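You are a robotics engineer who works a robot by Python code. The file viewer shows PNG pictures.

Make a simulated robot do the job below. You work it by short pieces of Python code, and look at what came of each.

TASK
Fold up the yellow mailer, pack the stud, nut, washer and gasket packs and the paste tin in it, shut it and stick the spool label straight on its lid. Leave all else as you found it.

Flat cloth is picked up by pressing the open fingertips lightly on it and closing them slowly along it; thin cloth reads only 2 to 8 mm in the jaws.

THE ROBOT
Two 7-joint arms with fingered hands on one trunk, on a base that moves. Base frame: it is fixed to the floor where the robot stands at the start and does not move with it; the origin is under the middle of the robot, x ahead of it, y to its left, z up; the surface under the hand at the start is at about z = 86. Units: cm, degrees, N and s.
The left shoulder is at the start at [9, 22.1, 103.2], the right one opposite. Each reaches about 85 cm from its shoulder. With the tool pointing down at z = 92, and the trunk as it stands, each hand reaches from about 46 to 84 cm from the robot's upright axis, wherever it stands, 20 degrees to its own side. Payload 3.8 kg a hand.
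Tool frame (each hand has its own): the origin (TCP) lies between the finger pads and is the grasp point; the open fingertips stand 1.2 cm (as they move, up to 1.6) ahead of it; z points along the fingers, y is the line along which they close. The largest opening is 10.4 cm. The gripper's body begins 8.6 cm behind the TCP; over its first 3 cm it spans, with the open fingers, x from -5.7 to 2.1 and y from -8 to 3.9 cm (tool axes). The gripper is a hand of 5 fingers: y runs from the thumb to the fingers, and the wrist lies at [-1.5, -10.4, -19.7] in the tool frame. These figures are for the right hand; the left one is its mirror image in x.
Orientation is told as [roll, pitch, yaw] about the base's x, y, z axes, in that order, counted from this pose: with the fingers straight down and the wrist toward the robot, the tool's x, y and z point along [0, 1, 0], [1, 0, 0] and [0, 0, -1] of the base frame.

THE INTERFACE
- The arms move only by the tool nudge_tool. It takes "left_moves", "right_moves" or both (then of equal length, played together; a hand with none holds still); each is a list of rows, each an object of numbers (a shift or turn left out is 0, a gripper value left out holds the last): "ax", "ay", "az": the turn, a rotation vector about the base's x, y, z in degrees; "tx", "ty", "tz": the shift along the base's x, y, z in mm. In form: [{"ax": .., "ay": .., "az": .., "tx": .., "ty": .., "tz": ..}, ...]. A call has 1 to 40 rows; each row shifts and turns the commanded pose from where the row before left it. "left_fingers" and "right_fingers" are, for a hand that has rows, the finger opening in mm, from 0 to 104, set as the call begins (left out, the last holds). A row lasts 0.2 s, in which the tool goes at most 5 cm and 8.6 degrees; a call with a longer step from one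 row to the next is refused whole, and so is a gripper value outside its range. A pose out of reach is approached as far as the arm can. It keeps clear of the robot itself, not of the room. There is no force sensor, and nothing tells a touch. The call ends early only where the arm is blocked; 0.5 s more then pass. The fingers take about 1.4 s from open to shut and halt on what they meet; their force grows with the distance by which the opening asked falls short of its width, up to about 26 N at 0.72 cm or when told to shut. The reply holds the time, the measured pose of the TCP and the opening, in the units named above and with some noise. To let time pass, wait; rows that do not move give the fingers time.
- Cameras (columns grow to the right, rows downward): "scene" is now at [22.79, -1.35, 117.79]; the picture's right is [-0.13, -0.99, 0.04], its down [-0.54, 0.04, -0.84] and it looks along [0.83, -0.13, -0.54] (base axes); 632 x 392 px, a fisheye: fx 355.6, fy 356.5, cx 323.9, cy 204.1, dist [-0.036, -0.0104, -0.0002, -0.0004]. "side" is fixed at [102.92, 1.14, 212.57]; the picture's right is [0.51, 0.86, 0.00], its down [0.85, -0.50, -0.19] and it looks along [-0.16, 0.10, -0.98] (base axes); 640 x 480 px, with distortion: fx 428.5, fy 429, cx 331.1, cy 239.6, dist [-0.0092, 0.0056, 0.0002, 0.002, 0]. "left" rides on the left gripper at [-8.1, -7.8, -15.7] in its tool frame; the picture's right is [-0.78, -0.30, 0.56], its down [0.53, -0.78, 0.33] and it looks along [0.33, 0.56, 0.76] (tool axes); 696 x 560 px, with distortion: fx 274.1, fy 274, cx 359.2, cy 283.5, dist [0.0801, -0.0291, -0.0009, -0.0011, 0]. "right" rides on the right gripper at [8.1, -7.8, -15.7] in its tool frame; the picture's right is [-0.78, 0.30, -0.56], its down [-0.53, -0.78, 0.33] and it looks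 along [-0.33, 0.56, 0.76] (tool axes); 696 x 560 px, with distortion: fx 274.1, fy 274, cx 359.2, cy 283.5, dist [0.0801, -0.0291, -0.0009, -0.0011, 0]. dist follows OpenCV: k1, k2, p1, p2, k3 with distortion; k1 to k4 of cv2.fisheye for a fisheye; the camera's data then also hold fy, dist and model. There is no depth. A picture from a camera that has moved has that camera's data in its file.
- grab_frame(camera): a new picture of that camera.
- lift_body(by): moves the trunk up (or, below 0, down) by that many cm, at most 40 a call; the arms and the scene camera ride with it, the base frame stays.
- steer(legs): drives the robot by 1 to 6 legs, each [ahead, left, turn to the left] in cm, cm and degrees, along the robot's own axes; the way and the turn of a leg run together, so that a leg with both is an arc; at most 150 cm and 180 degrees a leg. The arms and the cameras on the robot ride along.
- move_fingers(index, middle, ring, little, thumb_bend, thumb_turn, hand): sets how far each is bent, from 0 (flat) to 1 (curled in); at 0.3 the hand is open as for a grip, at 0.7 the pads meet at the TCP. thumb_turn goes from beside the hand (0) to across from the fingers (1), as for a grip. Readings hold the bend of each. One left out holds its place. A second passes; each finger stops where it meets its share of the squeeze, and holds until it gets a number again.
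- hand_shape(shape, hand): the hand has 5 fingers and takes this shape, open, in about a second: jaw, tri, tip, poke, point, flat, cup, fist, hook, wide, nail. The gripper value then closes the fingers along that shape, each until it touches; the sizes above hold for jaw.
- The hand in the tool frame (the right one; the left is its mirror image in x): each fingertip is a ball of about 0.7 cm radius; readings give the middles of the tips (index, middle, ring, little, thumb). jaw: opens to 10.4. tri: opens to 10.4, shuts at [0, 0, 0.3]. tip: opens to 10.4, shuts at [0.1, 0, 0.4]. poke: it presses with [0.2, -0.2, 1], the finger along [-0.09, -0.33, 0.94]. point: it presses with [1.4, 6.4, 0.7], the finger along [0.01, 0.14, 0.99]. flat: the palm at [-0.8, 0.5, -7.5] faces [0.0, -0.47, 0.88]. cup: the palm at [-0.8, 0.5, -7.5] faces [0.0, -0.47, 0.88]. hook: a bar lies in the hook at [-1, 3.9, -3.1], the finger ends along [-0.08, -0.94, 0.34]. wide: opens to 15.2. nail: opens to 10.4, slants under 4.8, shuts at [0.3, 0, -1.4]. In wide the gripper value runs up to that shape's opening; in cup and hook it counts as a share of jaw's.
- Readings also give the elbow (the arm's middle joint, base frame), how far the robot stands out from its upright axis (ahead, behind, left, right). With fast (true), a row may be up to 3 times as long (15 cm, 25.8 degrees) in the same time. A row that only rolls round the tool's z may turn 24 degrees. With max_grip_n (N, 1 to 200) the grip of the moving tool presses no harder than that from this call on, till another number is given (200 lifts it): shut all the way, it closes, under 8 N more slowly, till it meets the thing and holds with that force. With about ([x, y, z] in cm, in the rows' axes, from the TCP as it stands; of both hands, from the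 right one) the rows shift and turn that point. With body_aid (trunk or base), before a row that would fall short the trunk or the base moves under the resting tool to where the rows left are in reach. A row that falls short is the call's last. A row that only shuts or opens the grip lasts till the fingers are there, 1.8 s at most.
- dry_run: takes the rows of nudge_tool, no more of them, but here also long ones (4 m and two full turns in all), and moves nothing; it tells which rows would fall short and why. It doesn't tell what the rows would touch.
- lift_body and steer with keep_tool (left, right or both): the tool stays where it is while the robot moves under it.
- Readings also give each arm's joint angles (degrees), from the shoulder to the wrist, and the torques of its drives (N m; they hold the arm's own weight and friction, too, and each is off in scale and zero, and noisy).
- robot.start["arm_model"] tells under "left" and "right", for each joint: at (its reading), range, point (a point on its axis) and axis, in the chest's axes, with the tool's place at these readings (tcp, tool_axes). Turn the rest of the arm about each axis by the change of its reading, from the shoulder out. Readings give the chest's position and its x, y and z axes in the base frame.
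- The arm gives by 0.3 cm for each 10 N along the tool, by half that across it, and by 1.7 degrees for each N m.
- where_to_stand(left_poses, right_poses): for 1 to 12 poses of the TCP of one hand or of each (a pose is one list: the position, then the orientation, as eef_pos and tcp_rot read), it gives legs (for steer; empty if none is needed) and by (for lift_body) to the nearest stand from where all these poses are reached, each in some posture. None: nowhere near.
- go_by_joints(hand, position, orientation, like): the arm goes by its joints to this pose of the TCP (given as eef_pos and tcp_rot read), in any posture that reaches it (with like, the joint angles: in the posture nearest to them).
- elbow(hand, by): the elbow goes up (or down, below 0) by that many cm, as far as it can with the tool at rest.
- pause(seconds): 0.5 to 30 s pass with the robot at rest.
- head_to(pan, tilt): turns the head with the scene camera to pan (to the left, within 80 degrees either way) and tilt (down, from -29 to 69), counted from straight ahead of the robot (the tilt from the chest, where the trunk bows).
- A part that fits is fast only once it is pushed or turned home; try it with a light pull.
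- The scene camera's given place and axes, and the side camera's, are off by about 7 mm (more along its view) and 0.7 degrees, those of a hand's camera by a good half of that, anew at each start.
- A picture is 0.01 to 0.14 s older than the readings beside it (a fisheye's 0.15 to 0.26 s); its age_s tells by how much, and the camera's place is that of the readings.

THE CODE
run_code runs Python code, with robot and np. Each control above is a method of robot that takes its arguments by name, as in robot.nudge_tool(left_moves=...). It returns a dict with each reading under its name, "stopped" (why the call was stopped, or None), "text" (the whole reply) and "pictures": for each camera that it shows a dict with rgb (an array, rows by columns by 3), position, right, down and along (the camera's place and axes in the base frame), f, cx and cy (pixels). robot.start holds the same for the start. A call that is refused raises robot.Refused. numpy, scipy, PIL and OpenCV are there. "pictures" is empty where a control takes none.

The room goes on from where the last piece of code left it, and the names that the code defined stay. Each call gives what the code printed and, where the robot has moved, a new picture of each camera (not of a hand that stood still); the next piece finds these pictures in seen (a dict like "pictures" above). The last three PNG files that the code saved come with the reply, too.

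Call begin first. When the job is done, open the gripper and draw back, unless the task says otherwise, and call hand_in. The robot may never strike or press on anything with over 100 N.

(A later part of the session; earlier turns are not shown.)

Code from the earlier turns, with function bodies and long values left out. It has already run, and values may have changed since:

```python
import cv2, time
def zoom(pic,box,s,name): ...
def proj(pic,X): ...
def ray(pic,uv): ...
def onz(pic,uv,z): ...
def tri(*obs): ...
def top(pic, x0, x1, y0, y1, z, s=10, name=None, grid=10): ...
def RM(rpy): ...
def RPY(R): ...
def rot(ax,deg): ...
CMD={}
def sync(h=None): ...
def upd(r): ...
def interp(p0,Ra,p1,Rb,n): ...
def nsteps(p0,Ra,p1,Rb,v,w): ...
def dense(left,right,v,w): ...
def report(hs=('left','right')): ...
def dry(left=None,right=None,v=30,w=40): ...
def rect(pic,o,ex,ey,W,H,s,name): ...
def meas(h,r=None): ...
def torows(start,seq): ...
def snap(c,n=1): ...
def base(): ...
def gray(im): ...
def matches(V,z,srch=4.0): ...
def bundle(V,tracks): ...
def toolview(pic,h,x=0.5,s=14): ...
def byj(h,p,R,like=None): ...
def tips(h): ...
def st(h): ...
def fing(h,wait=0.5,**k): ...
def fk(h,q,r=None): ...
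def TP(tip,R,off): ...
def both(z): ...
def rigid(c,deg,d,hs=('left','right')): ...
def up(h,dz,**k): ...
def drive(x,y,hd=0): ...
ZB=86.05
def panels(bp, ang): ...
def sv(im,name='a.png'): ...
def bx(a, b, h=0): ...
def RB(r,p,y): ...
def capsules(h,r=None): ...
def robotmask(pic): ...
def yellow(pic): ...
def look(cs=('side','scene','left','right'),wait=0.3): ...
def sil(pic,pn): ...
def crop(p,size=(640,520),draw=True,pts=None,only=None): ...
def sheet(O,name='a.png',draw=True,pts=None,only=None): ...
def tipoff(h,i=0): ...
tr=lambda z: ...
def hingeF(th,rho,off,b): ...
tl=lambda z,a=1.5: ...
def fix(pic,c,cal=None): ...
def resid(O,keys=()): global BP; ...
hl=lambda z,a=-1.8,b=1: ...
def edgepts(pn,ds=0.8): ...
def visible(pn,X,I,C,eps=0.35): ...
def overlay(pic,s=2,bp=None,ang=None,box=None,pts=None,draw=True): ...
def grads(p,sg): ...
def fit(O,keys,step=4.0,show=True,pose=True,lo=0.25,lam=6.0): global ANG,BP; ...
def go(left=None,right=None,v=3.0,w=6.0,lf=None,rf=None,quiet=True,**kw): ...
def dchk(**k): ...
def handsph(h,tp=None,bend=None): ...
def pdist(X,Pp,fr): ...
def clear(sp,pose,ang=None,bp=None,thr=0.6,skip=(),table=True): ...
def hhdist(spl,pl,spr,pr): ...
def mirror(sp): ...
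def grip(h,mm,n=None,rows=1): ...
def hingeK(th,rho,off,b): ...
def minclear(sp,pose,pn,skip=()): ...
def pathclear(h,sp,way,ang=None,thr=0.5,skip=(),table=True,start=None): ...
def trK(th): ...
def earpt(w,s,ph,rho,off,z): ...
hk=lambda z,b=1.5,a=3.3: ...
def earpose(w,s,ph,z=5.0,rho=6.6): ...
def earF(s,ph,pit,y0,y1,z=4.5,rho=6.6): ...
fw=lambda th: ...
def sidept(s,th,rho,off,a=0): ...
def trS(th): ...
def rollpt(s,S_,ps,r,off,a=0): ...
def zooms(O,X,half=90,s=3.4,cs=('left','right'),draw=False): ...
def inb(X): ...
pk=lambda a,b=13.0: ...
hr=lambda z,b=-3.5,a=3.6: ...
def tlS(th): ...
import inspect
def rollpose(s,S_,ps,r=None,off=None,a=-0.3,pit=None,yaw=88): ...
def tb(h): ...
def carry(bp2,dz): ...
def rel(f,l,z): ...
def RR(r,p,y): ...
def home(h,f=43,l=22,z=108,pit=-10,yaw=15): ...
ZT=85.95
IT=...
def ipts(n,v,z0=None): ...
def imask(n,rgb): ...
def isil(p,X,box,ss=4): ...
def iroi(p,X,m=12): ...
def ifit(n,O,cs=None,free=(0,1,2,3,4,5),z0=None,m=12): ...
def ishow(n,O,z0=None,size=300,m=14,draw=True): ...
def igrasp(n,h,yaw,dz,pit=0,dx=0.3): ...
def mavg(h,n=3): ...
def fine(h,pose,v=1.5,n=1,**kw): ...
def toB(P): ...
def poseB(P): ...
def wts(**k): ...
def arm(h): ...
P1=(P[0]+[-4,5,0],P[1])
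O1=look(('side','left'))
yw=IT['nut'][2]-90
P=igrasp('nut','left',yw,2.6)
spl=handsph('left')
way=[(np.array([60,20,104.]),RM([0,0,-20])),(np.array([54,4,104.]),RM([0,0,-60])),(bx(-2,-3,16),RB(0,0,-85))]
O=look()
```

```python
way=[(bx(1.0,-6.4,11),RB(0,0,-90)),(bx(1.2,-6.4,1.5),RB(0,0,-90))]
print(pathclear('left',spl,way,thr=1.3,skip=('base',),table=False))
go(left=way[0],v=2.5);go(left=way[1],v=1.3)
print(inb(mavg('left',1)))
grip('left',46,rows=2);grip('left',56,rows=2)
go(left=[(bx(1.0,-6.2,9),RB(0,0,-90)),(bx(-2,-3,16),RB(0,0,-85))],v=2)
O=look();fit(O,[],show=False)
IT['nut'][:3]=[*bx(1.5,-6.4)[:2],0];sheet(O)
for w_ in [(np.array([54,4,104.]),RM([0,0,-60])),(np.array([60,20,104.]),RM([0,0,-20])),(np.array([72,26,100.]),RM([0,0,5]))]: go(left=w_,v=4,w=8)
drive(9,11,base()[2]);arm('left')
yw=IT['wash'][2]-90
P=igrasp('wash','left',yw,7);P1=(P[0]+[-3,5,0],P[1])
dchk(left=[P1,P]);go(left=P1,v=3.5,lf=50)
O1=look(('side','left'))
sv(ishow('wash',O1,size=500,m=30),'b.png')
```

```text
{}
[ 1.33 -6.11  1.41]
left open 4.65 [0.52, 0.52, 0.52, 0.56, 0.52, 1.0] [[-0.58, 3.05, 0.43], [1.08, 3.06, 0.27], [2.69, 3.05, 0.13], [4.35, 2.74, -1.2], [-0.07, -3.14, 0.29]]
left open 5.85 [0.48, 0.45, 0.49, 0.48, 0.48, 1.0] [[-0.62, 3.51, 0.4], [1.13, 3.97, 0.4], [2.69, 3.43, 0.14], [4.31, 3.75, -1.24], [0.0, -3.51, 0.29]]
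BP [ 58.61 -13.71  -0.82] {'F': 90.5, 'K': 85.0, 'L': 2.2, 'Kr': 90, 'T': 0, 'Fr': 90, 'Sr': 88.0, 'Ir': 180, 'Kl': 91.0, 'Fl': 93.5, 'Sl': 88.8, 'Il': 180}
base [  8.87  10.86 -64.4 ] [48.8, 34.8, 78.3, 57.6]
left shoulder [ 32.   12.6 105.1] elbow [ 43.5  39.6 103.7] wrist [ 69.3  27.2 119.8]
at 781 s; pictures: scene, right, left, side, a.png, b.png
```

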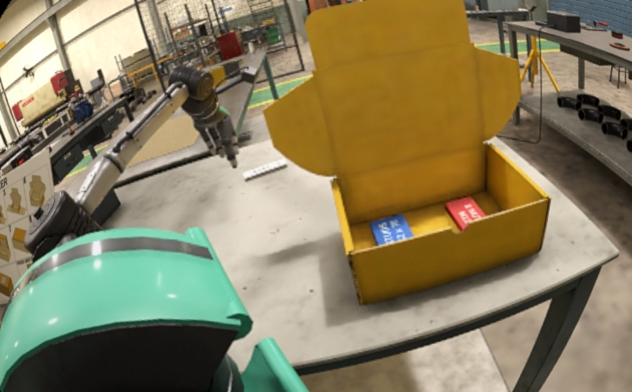

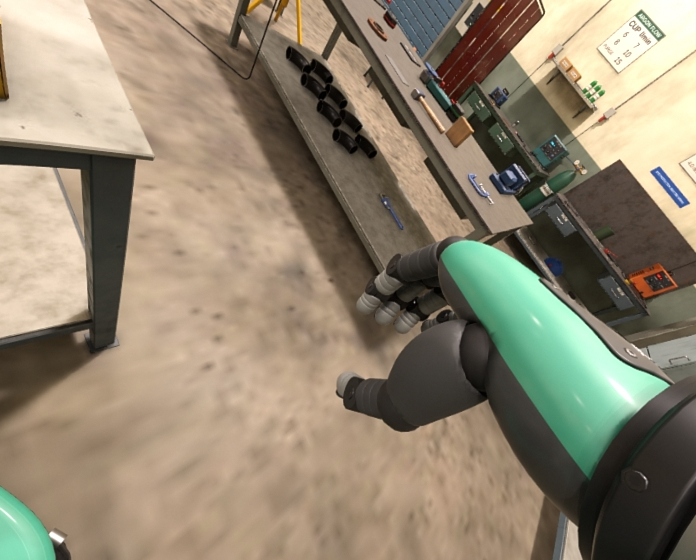

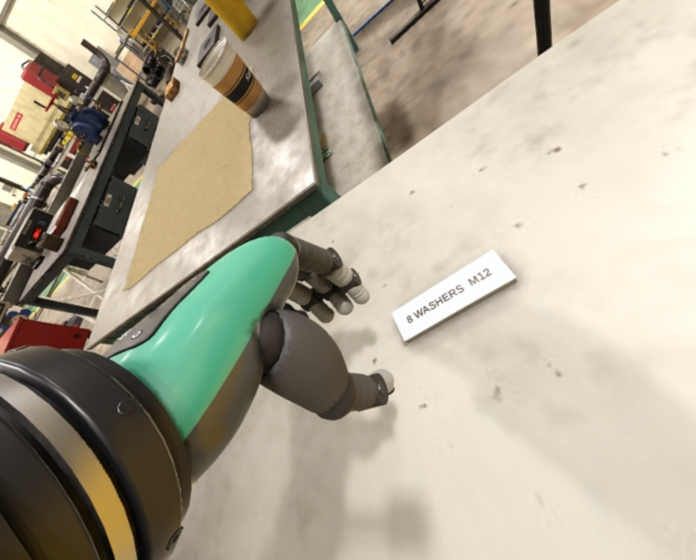

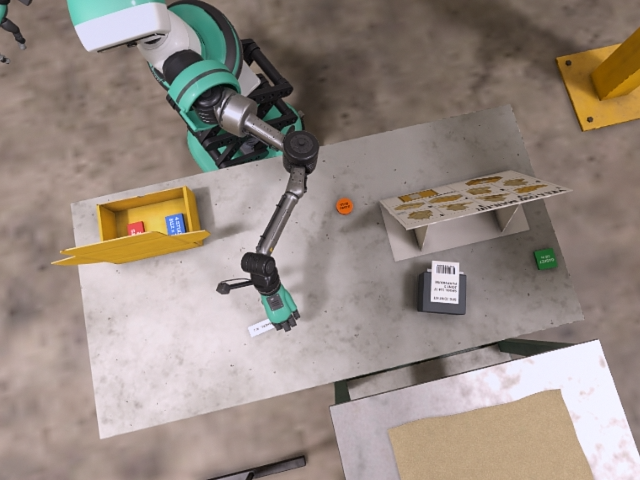

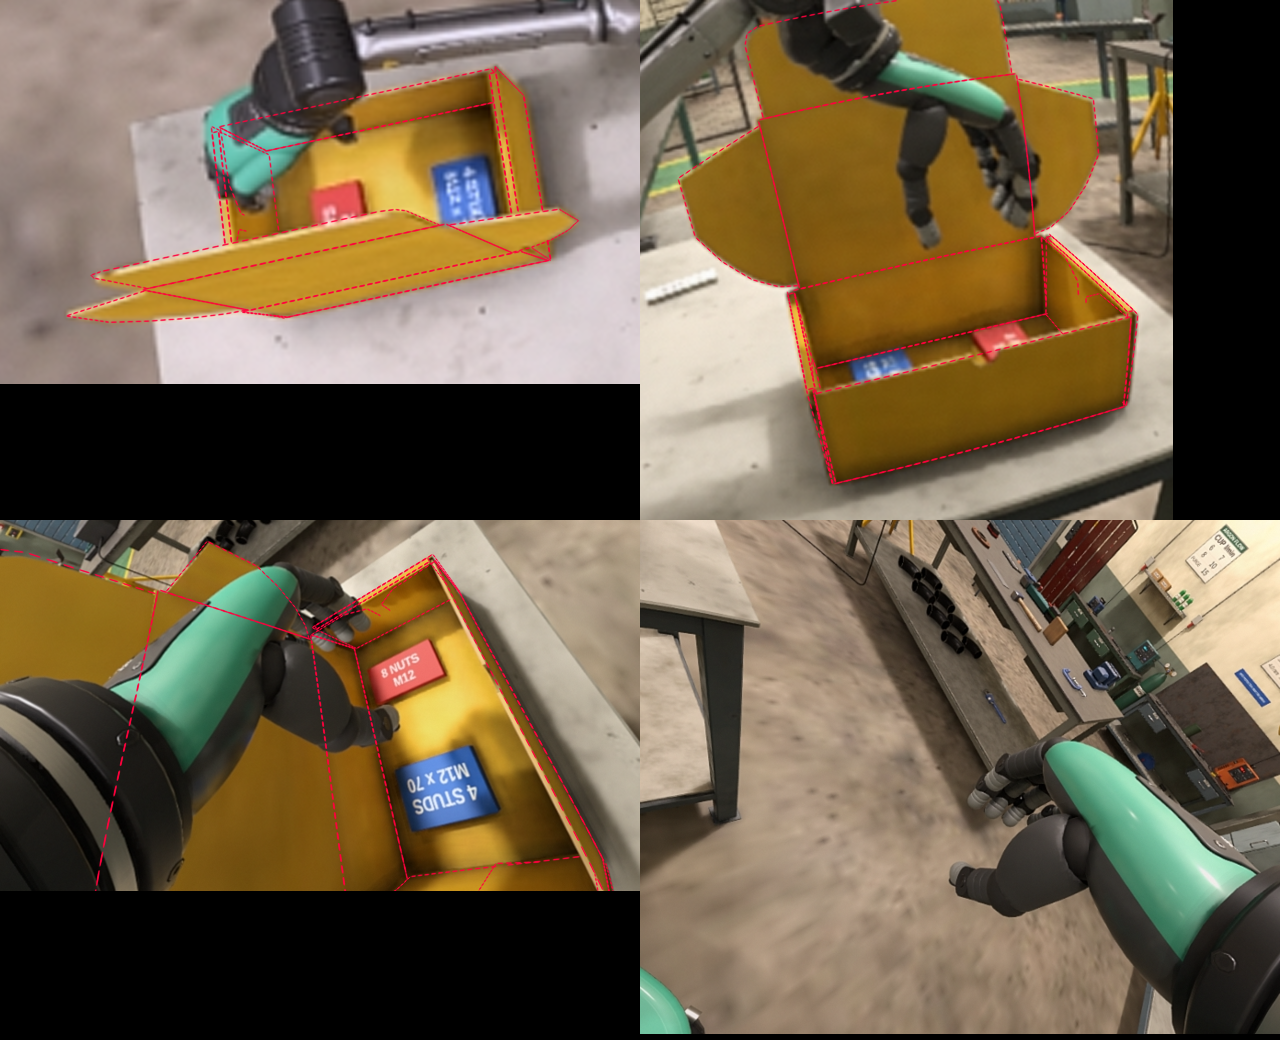

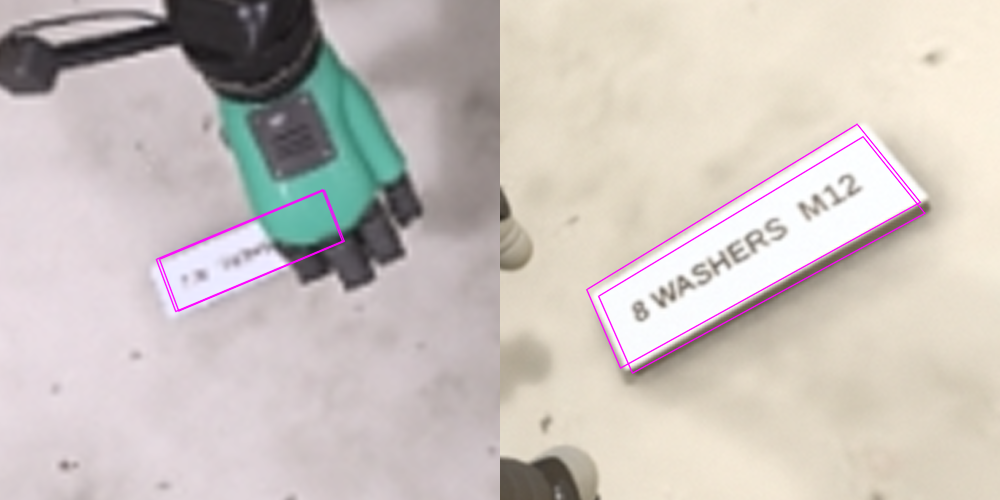

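```python
IT['wash']=[94.1,13.05,99.5,9.95,3.05,0.8]
yw=IT['wash'][2]-90
go(left=igrasp('wash','left',yw,6),v=2)
P=igrasp('wash','left',yw,2.6);d=fine('left',P)
go(left=(CMD['left'][0]-[0,0,1.42],P[1]),v=0.6)
print(mavg('left',2)-[0,0,ZT]);report(['left'])
grip('left',36,n=14,rows=2);grip('left',10,rows=4)
go(left=(CMD['left'][0]+[0,0,3],P[1]),v=0.8)
O=look(('side','scene','left'));sv(ishow('wash',O,size=400,m=40,draw=False),'a.png');report(['left'])
```

```text
fine err [ 0.13  0.03 -0.08]
[94.31 12.78  1.21]
left pos [94.35 12.83 87.22] rpy [-0.1 -0.3  9.6] err [0.09 0.16 0.2 ] ang 0.3 open 4.95 q [102.9, 107.2, -85.1, 79.4, 62.1, -67.7, 51.5]
left open 3.34 [0.59, 0.58, 0.56, 0.56, 0.58, 1.0] [[-0.61, 2.16, 0.38], [1.1, 2.28, 0.31], [2.63, 2.56, 0.07], [4.24, 2.88, -1.19], [0.01, -1.9, 0.22]]
left open 2.48 [0.6, 0.61, 0.62, 0.64, 0.6, 1.0] [[-0.55, 1.98, 0.4], [1.0, 1.98, 0.27], [2.66, 1.78, 0.01], [4.25, 1.72, -1.22], [-0.03, -2.0, 0.33]]
left pos [94.37 12.78 90.04] rpy [-0.1  0.1  9.5] err [0.11 0.11 0.03] ang 0.1 open 2.53 q [103.3, 106.4, -80.4, 78.7, 61.9, -72.3, 48.9]
at 792 s; pictures: scene, left, side, a.png
```

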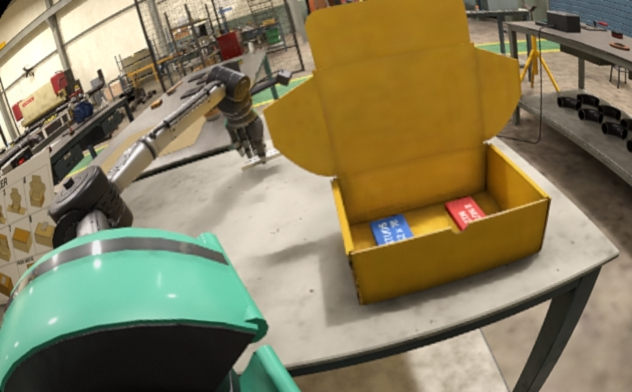

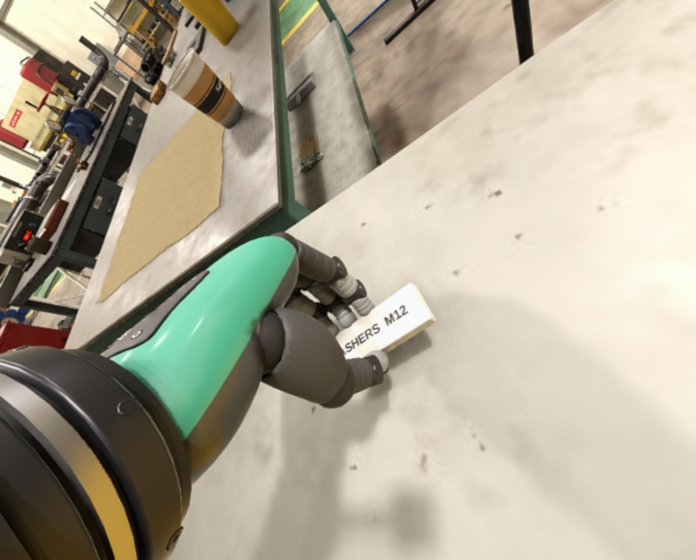

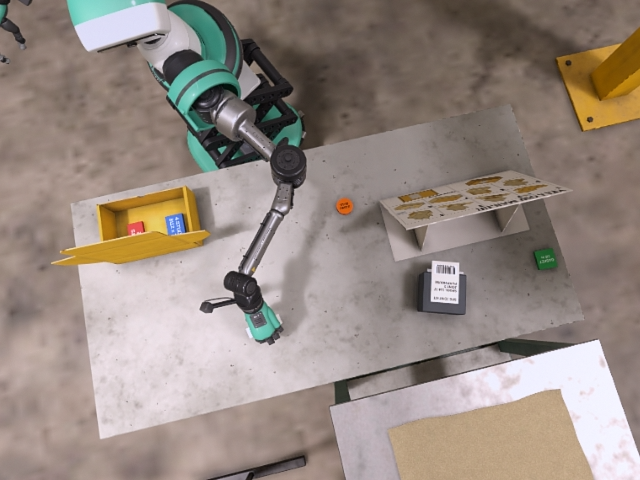

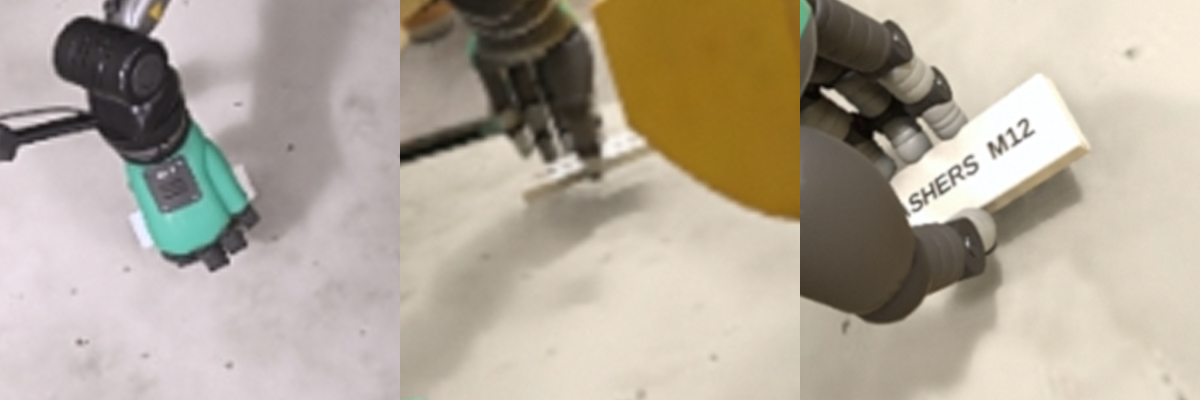

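```python
go(left=[(np.array([91,17,96.]),RM([0,0,7])),(np.array([81,26,100.]),RM([0,0,5]))],v=3)
drive(1,10,base()[2])
spl=handsph('left')
way=[(np.array([60,20,104.]),RM([0,0,-20])),(np.array([54,4,104.]),RM([0,0,-60])),(bx(-1,2,15),RB(0,0,-88))]
print(pathclear('left',spl,way,thr=2.5));dchk(left=way)
go(left=way,v=3,w=6)
O=look();resid(O,[])
IT['stud'][:3]=[*bx(1.6,6.1)[:2],0];IT['nut'][:3]=[*bx(1.5,-5.6)[:2],0]
for n in('stud','nut'):
    ifit(n,O,cs=('left',),free=(0,1,2),z0=ZB+0.1);print(inb([*IT[n][:2],ZB]).round(2))
X=meas('left')[0]+spl[:,:3]@meas('left')[1].T
im=overlay(O['scene'],3,draw=False)
for x,r_ in zip(X,spl[:,3]):
    u=(proj(O['scene'],x[None])[0]+.5)*3;cv2.circle(im,(int(u[0]),int(u[1])),int(r_*356*3/np.linalg.norm(x-O['scene']['position'])),(0,255,255),1,cv2.LINE_AA)
sv(im[:800,700:1700],'b.png')
sv(np.vstack([ishow(n,{'left':O['left']},z0=ZB+0.1,size=400) for n in('stud','nut')]),'a.png')
```

```text
base [  0.61   9.83 -64.5 ] [49.0, 33.2, 78.5, 57.2]
{}
BP [ 58.5  -13.64  -0.75] {'F': 90.5, 'K': 85.0, 'L': 2.2, 'Kr': 90, 'T': 0, 'Fr': 90, 'Sr': 88.0, 'Ir': 180, 'Kl': 91.0, 'Fl': 93.5, 'Sl': 88.8, 'Il': 180}
BP [ 58.61 -13.62  -0.64] {'F': 90.5, 'K': 85.0, 'L': 2.2, 'Kr': 90, 'T': 0, 'Fr': 90, 'Sr': 88.0, 'Ir': 180, 'Kl': 91.0, 'Fl': 93.5, 'Sl': 88.8, 'Il': 180}
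stud [60.27, -7.63, 1.02, 8.35, 5.17, 1.4] loss 3.09 1
[1.69 6.03 0.  ]
nut [67.53, -34.06, 35.2, 9.17, 4.48, 1.28] loss 5.84 1
[  9.3 -20.3   0. ]
at 800 s; pictures: scene, right, left, side, b.png, a.png
```

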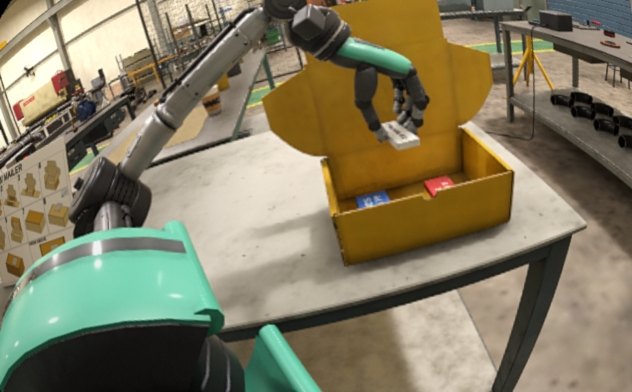

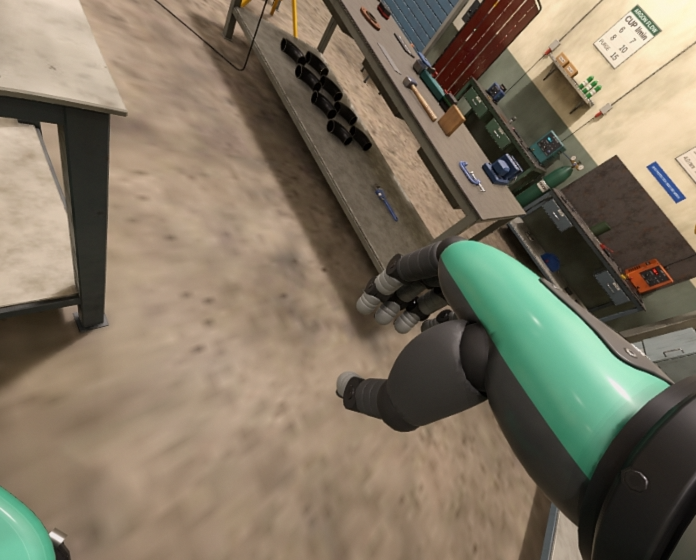

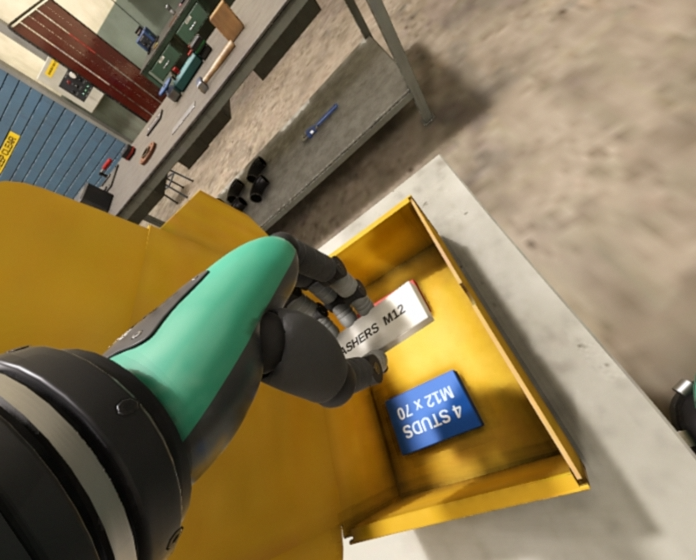

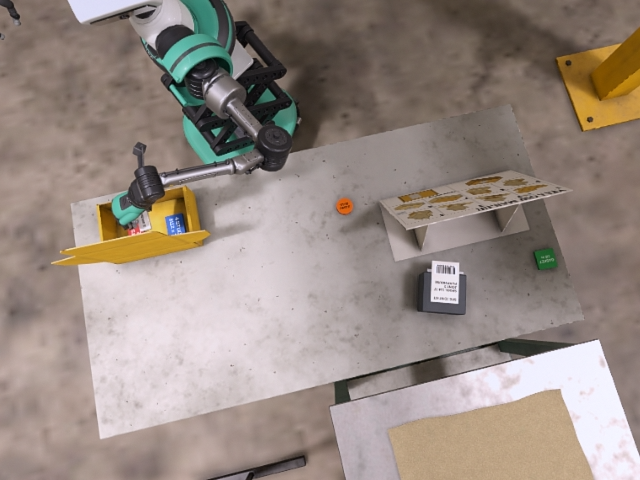

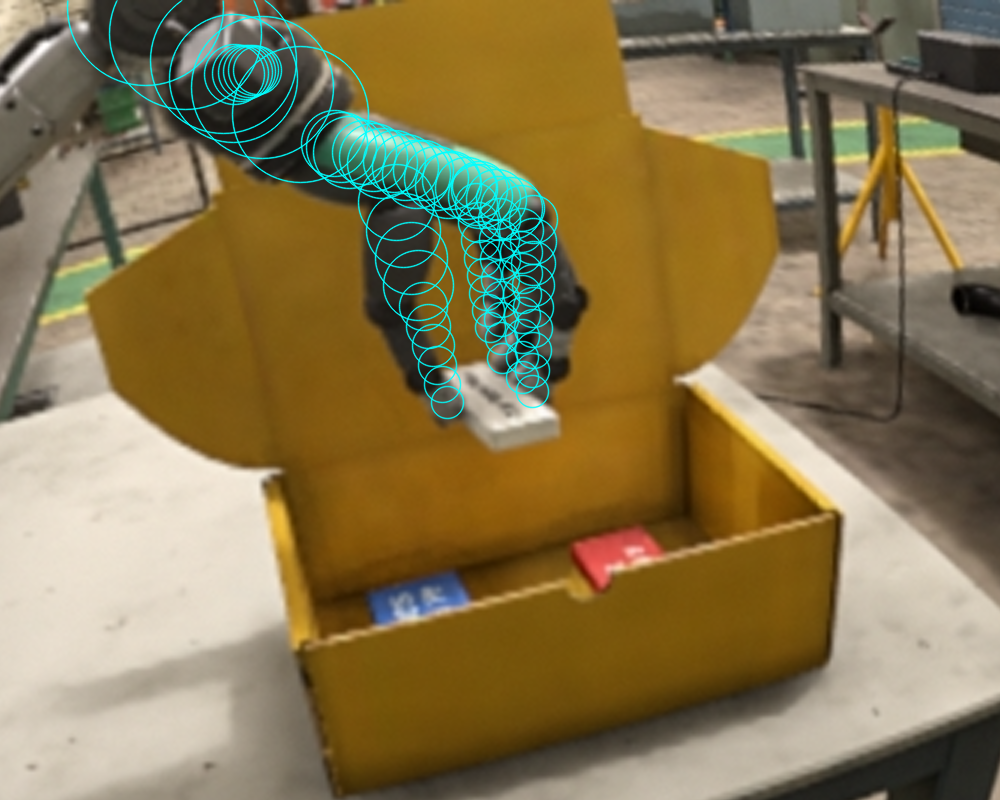

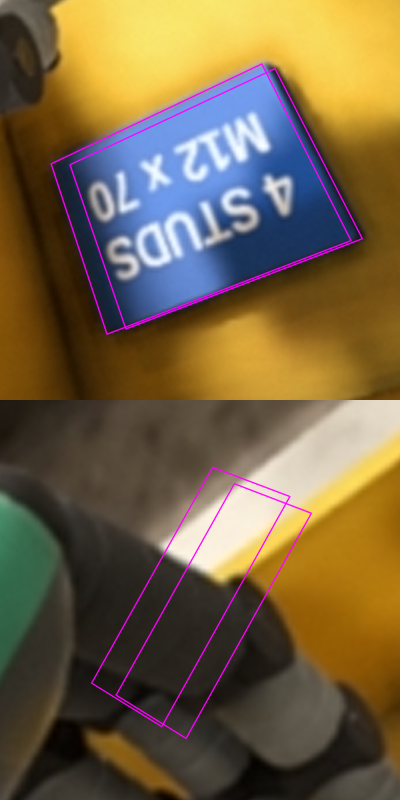

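```python
IT['nut'][:3]=[*bx(1.5,-5.4)[:2],0]
go(left=(bx(1.0,0.1,9),RB(0,0,-90)),v=2.5)
P=(bx(1.2,0.25,3.2),RB(0,0,-90));fine('left',P)
go(left=(CMD['left'][0]-[0,0,1.75],P[1]),v=0.6)
print(inb(mavg('left',1)))
grip('left',35,rows=3)
go(left=[(CMD['left'][0]+[0,0,3],P[1])],v=1)
go(left=[(bx(0.5,1,9),RB(0,0,-90)),(bx(-2,6,16),RB(0,0,-85))],v=2.5)
O=look();fit(O,[],show=False);sheet(O)
```

```text
fine err [0.05 0.07 0.07]
[1.3  0.16 1.64]
left open 3.77 [0.56, 0.56, 0.6, 0.6, 0.55, 1.0] [[-0.65, 2.44, 0.47], [1.04, 2.41, 0.42], [2.73, 2.24, -0.07], [4.2, 2.37, -1.16], [-0.01, -2.6, 0.26]]
left pos [ 56.18  -7.74 102.48] rpy [  0.   -0.3 -85.5] err [-0.4  -0.12  0.43] ang 0.4 open 3.66 q [117.0, 107.3, -68.1, 116.3, 108.1, -84.1, -7.7]
BP [ 58.54 -13.67  -0.9 ] {'F': 90.5, 'K': 85.0, 'L': 2.2, 'Kr': 90, 'T': 0, 'Fr': 90, 'Sr': 88.0, 'Ir': 180, 'Kl': 91.0, 'Fl': 93.5, 'Sl': 88.8, 'Il': 180}
at 811 s; pictures: scene, left, side, a.png
```

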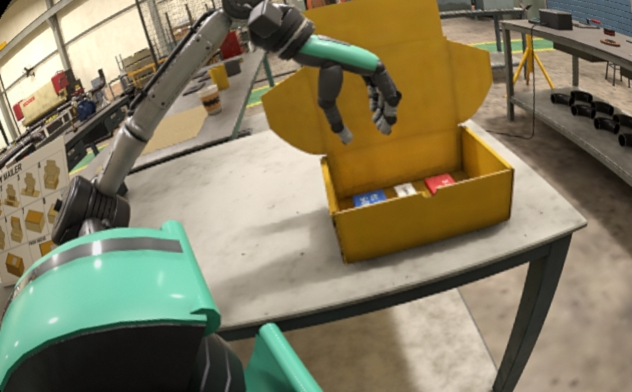

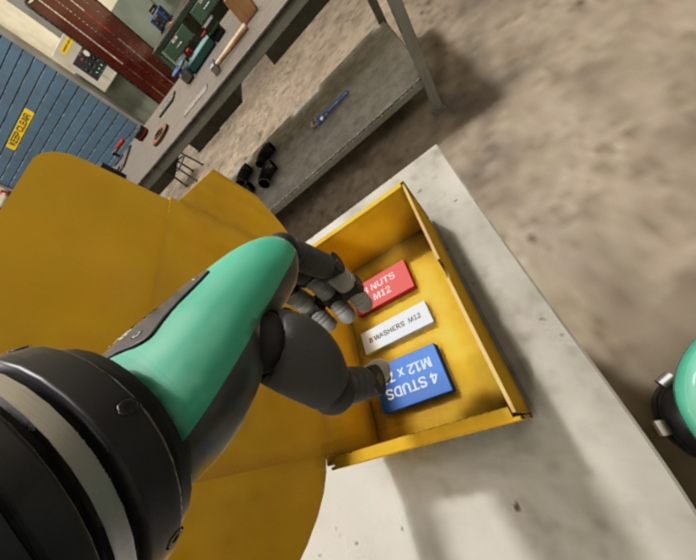

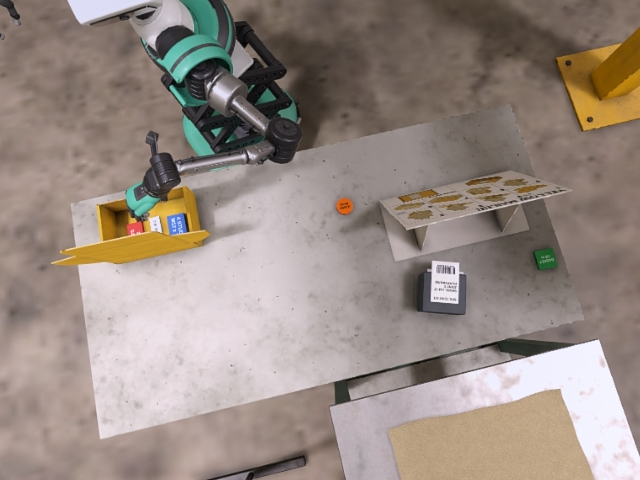

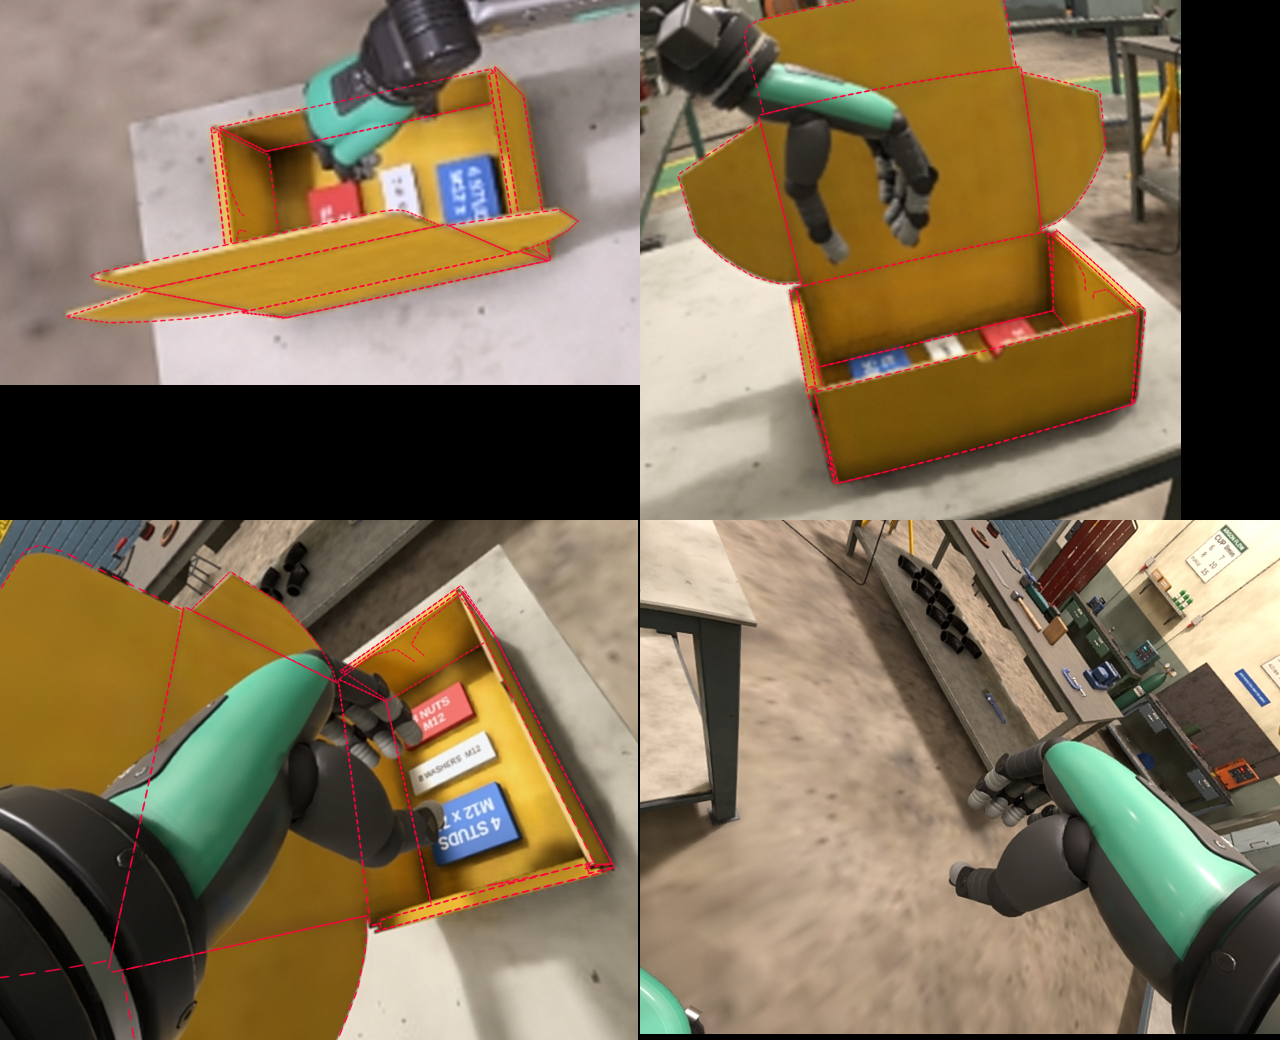

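```python
src=inspect.getsource(handsph)
src=src.replace("""        else: cap(kn[i],tp[i],1.05,0.75,9,i)""","""        else:
            k=np.array(kn[i]);ch=tp[i]-k;c=np.linalg.norm(ch);Lf=[9.6,9.9,9.4,8.0][i];bl=0.80*np.sqrt(max((Lf/2)**2-(c/2)**2,0))*min(1,bend[i]/0.3);n_=np.array([0,ch[2],-ch[1]])/np.hypot(ch[1],ch[2])
            p1=k+ch*0.5+n_*bl;p2=k+ch*0.8+n_*bl*0.62
            cap(k,p1,1.05,0.95,5,i);cap(p1,p2,.9,.85,4,i);cap(p2,tp[i],.8,.72,3,i)""")
src=src.replace("""    else: cap(root,root+(t-root)*.4,1.6,1.5,4,4);cap(root+(t-root)*.5,t,1.05,.75,6,4)""","""    else:
        ch=t-root;n_=np.array([0,-ch[2],ch[1]])/np.hypot(ch[1],ch[2]);bl=1.4*np.clip(bend[4]/0.55,0,1)*(bend[5]>0.5)
        p1=root+ch*0.47+n_*bl;p2=root+ch*0.8+n_*bl*0.6
        cap(root,root+(p1-root)*0.8,1.6,1.5,4,4);cap(p1,p2,1.05,.9,4,4);cap(p2,t,.85,.75,3,4)""")
exec(src)
def showsph(p,hs=('left','right'),s=3,half=110):
    im=overlay(p,s,draw=False)
    for h in hs:
        sp_=handsph(h);X=meas(h)[0]+sp_[:,:3]@meas(h)[1].T
        for x,r_ in zip(X,sp_[:,3]):
            u=(proj(p,x[None])[0]+.5)*s
            if np.abs(u).max()<5000: cv2.circle(im,(int(u[0]),int(u[1])),int(r_*p['f']*s/np.linalg.norm(x-p['position'])),(0,255,255),1,cv2.LINE_AA)
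    u=np.clip(proj(p,meas(hs[0])[0][None])[0],half,np.array(p['rgb'].shape[1::-1])-half)*s
    return im[int(u[1]-half*s):int(u[1]+half*s),int(u[0]-half*s):int(u[0]+half*s)]
sv(showsph(O['scene'],('left',),s=4,half=90),'a.png')
way=[(bx(-8,8,20),RB(0,0,-80)),home('left',f=40,l=20)]
print(pathclear('left',handsph('left'),way,thr=2));dchk(left=way);go(left=way,v=4,w=8)
drive(-12,30,base()[2])
drive(-12,30,45)
ims=[]
for pan in (50,0):
    upd(robot.head_to(pan=pan,tilt=15));ims.append(overlay(look(('scene',))['scene'],1.9,draw=False))
sv(ims[0],'b.png');sv(ims[1],'c.png')
```

```text
{}
base [-11.5   29.96 -64.6 ] [49.0, 39.2, 57.4, 57.4]
base [-12.3  30.4  45.1] [48.9, 36.3, 57.4, 57.4]
at 824 s; pictures: scene, right, left, side, a.png, b.png, c.png
```

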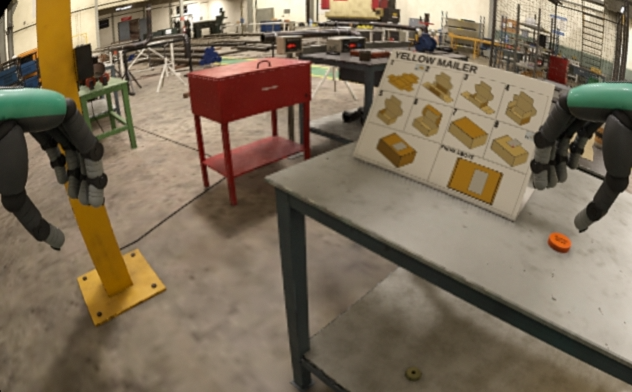

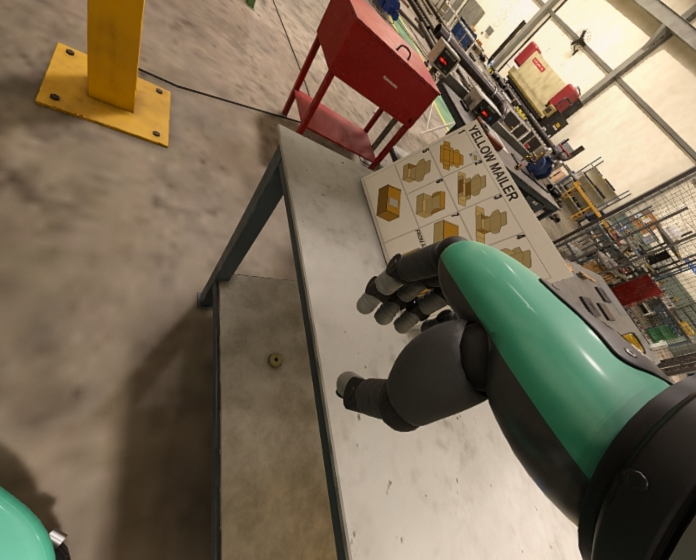

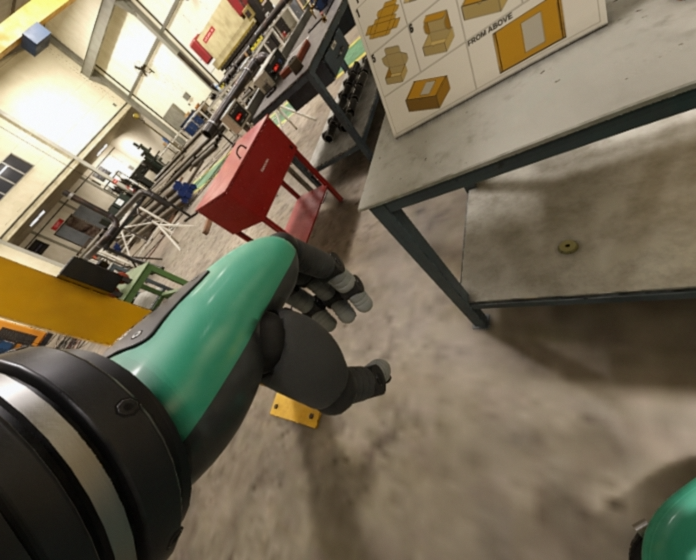

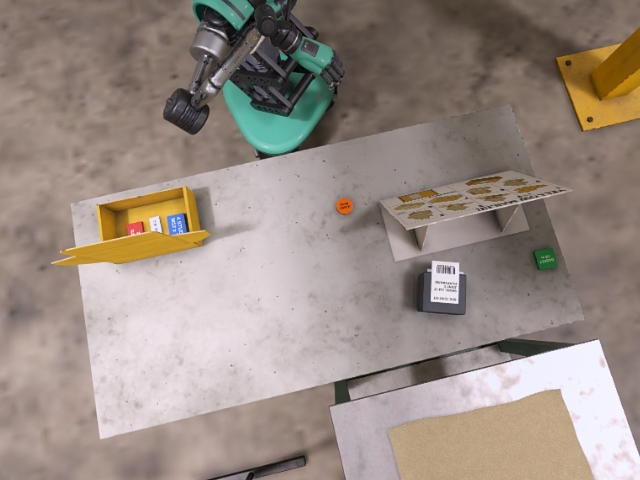

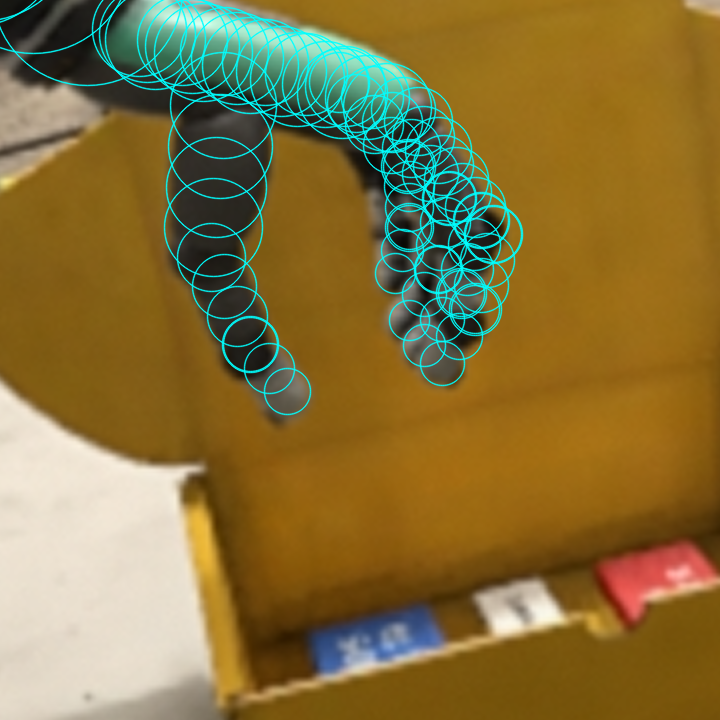

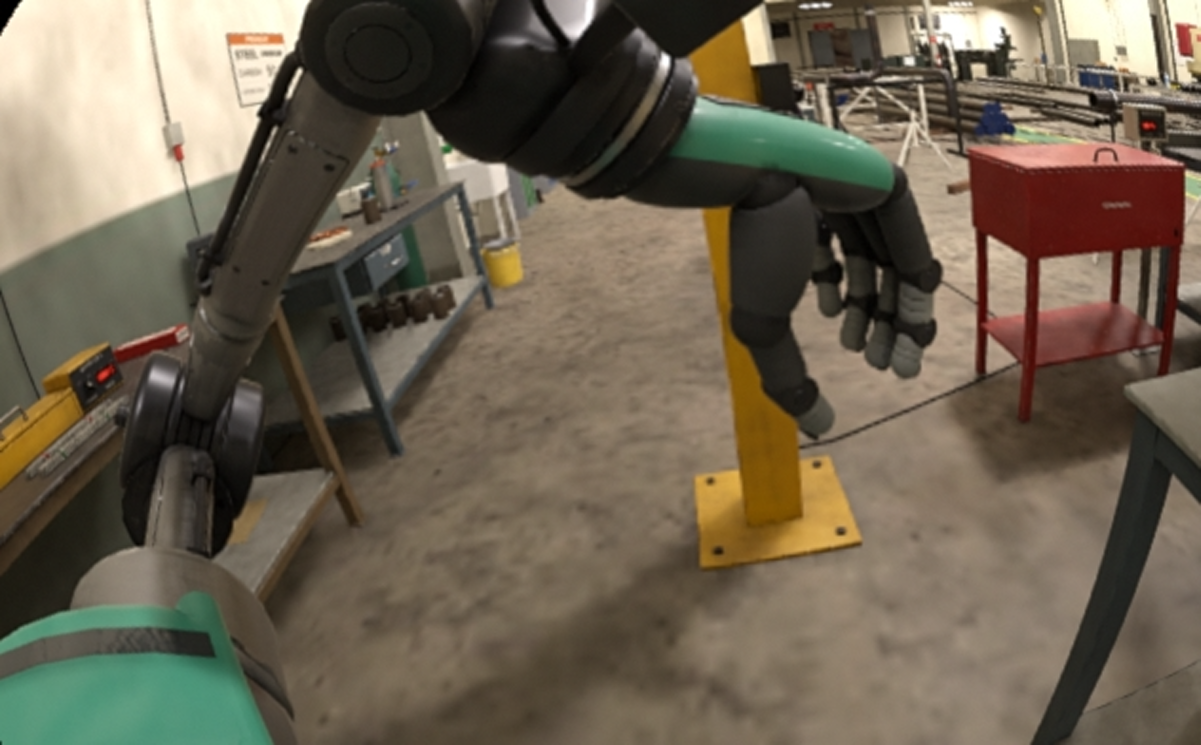

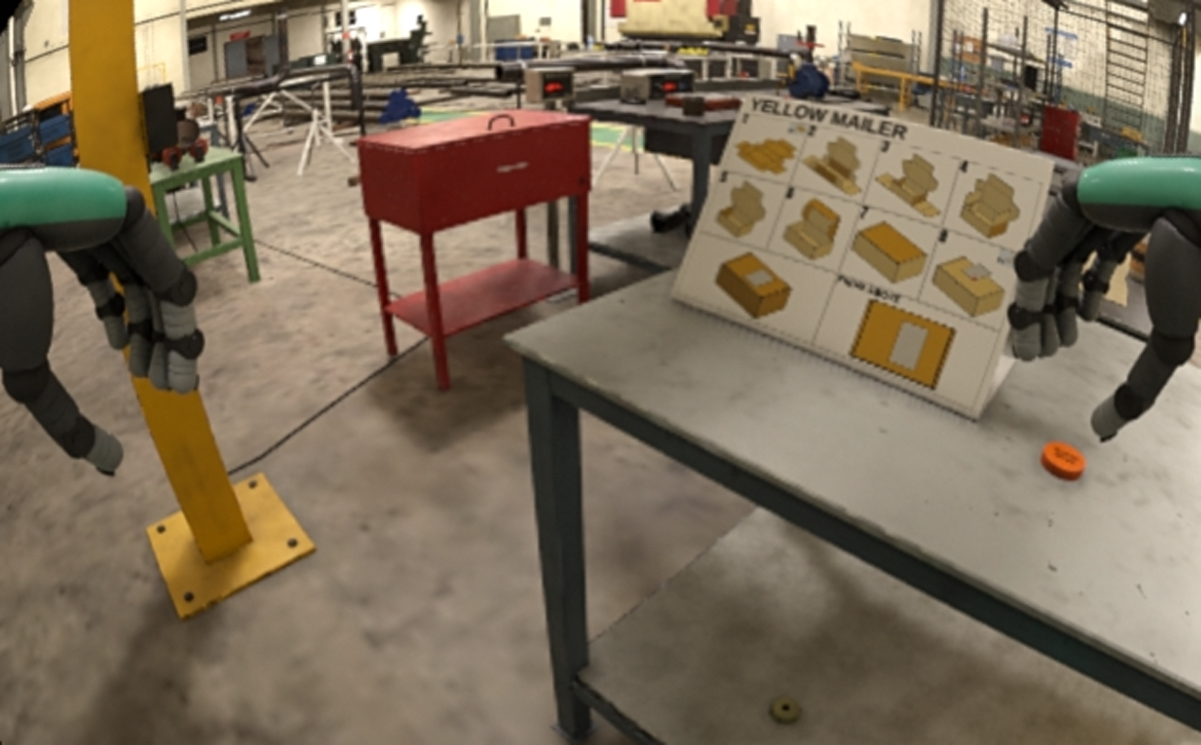

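```python
O=look(('scene','right','left','side'));p=O['scene']
for nm,uv in [('cart near',(443,388)),('cart left',(392,354)),('cart right',(583,301)),('cable0',(230,472)),('cable1',(330,410)),('cable2',(425,340)),('plate',(184,616)),('plate',(315,547)),('post',(208,562)),('post',(251,541)),('tableleg',(575,738))]:
    print(nm,np.round(onz(p,np.array(uv)/1.9,0),0))
top(p,-60,220,60,320,z=0,s=3.6,name='a.png',grid=20)
# card geometry
for nm,a_,b_ in [('top right',(1052,158),(378,202)),('top left',(745,96),(573,190)),('bot right',(975,417),(None)),('bot left',(672,298),None)]:
    if b_: print(nm,tri((p,np.array(a_)/1.9),(O['side'],np.array(b_))))
    else: print(nm,onz(p,np.array(a_)/1.9,86.2))
sv(overlay(O['side'],5,box=(370,150,600,330),draw=False),'b.png')
```

```text
cart near [[103. 230.   0.]]
cart left [[103. 267.   0.]]
cart right [[191. 250.  -0.]]
cable0 [[ 21. 237.   0.]]
cable1 [[ 65. 247.   0.]]
cable2 [[119. 268.   0.]]
plate [[-12. 184.   0.]]
plate [[ 31. 185.   0.]]
post [[  1. 200.   0.]]
post [[ 16. 200.   0.]]
tableleg [[45. 97.  0.]]
top right (array([ 72.77,  51.16, 113.07]), array([2.07, 2.07]))
top left (array([ 80.87,  96.55, 111.67]), array([0.08, 0.08]))
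bot right [[66.03 54.08 86.2 ]]
bot left [[65.17 95.47 86.2 ]]
at 825 s; pictures: scene, side, a.png, b.png
```

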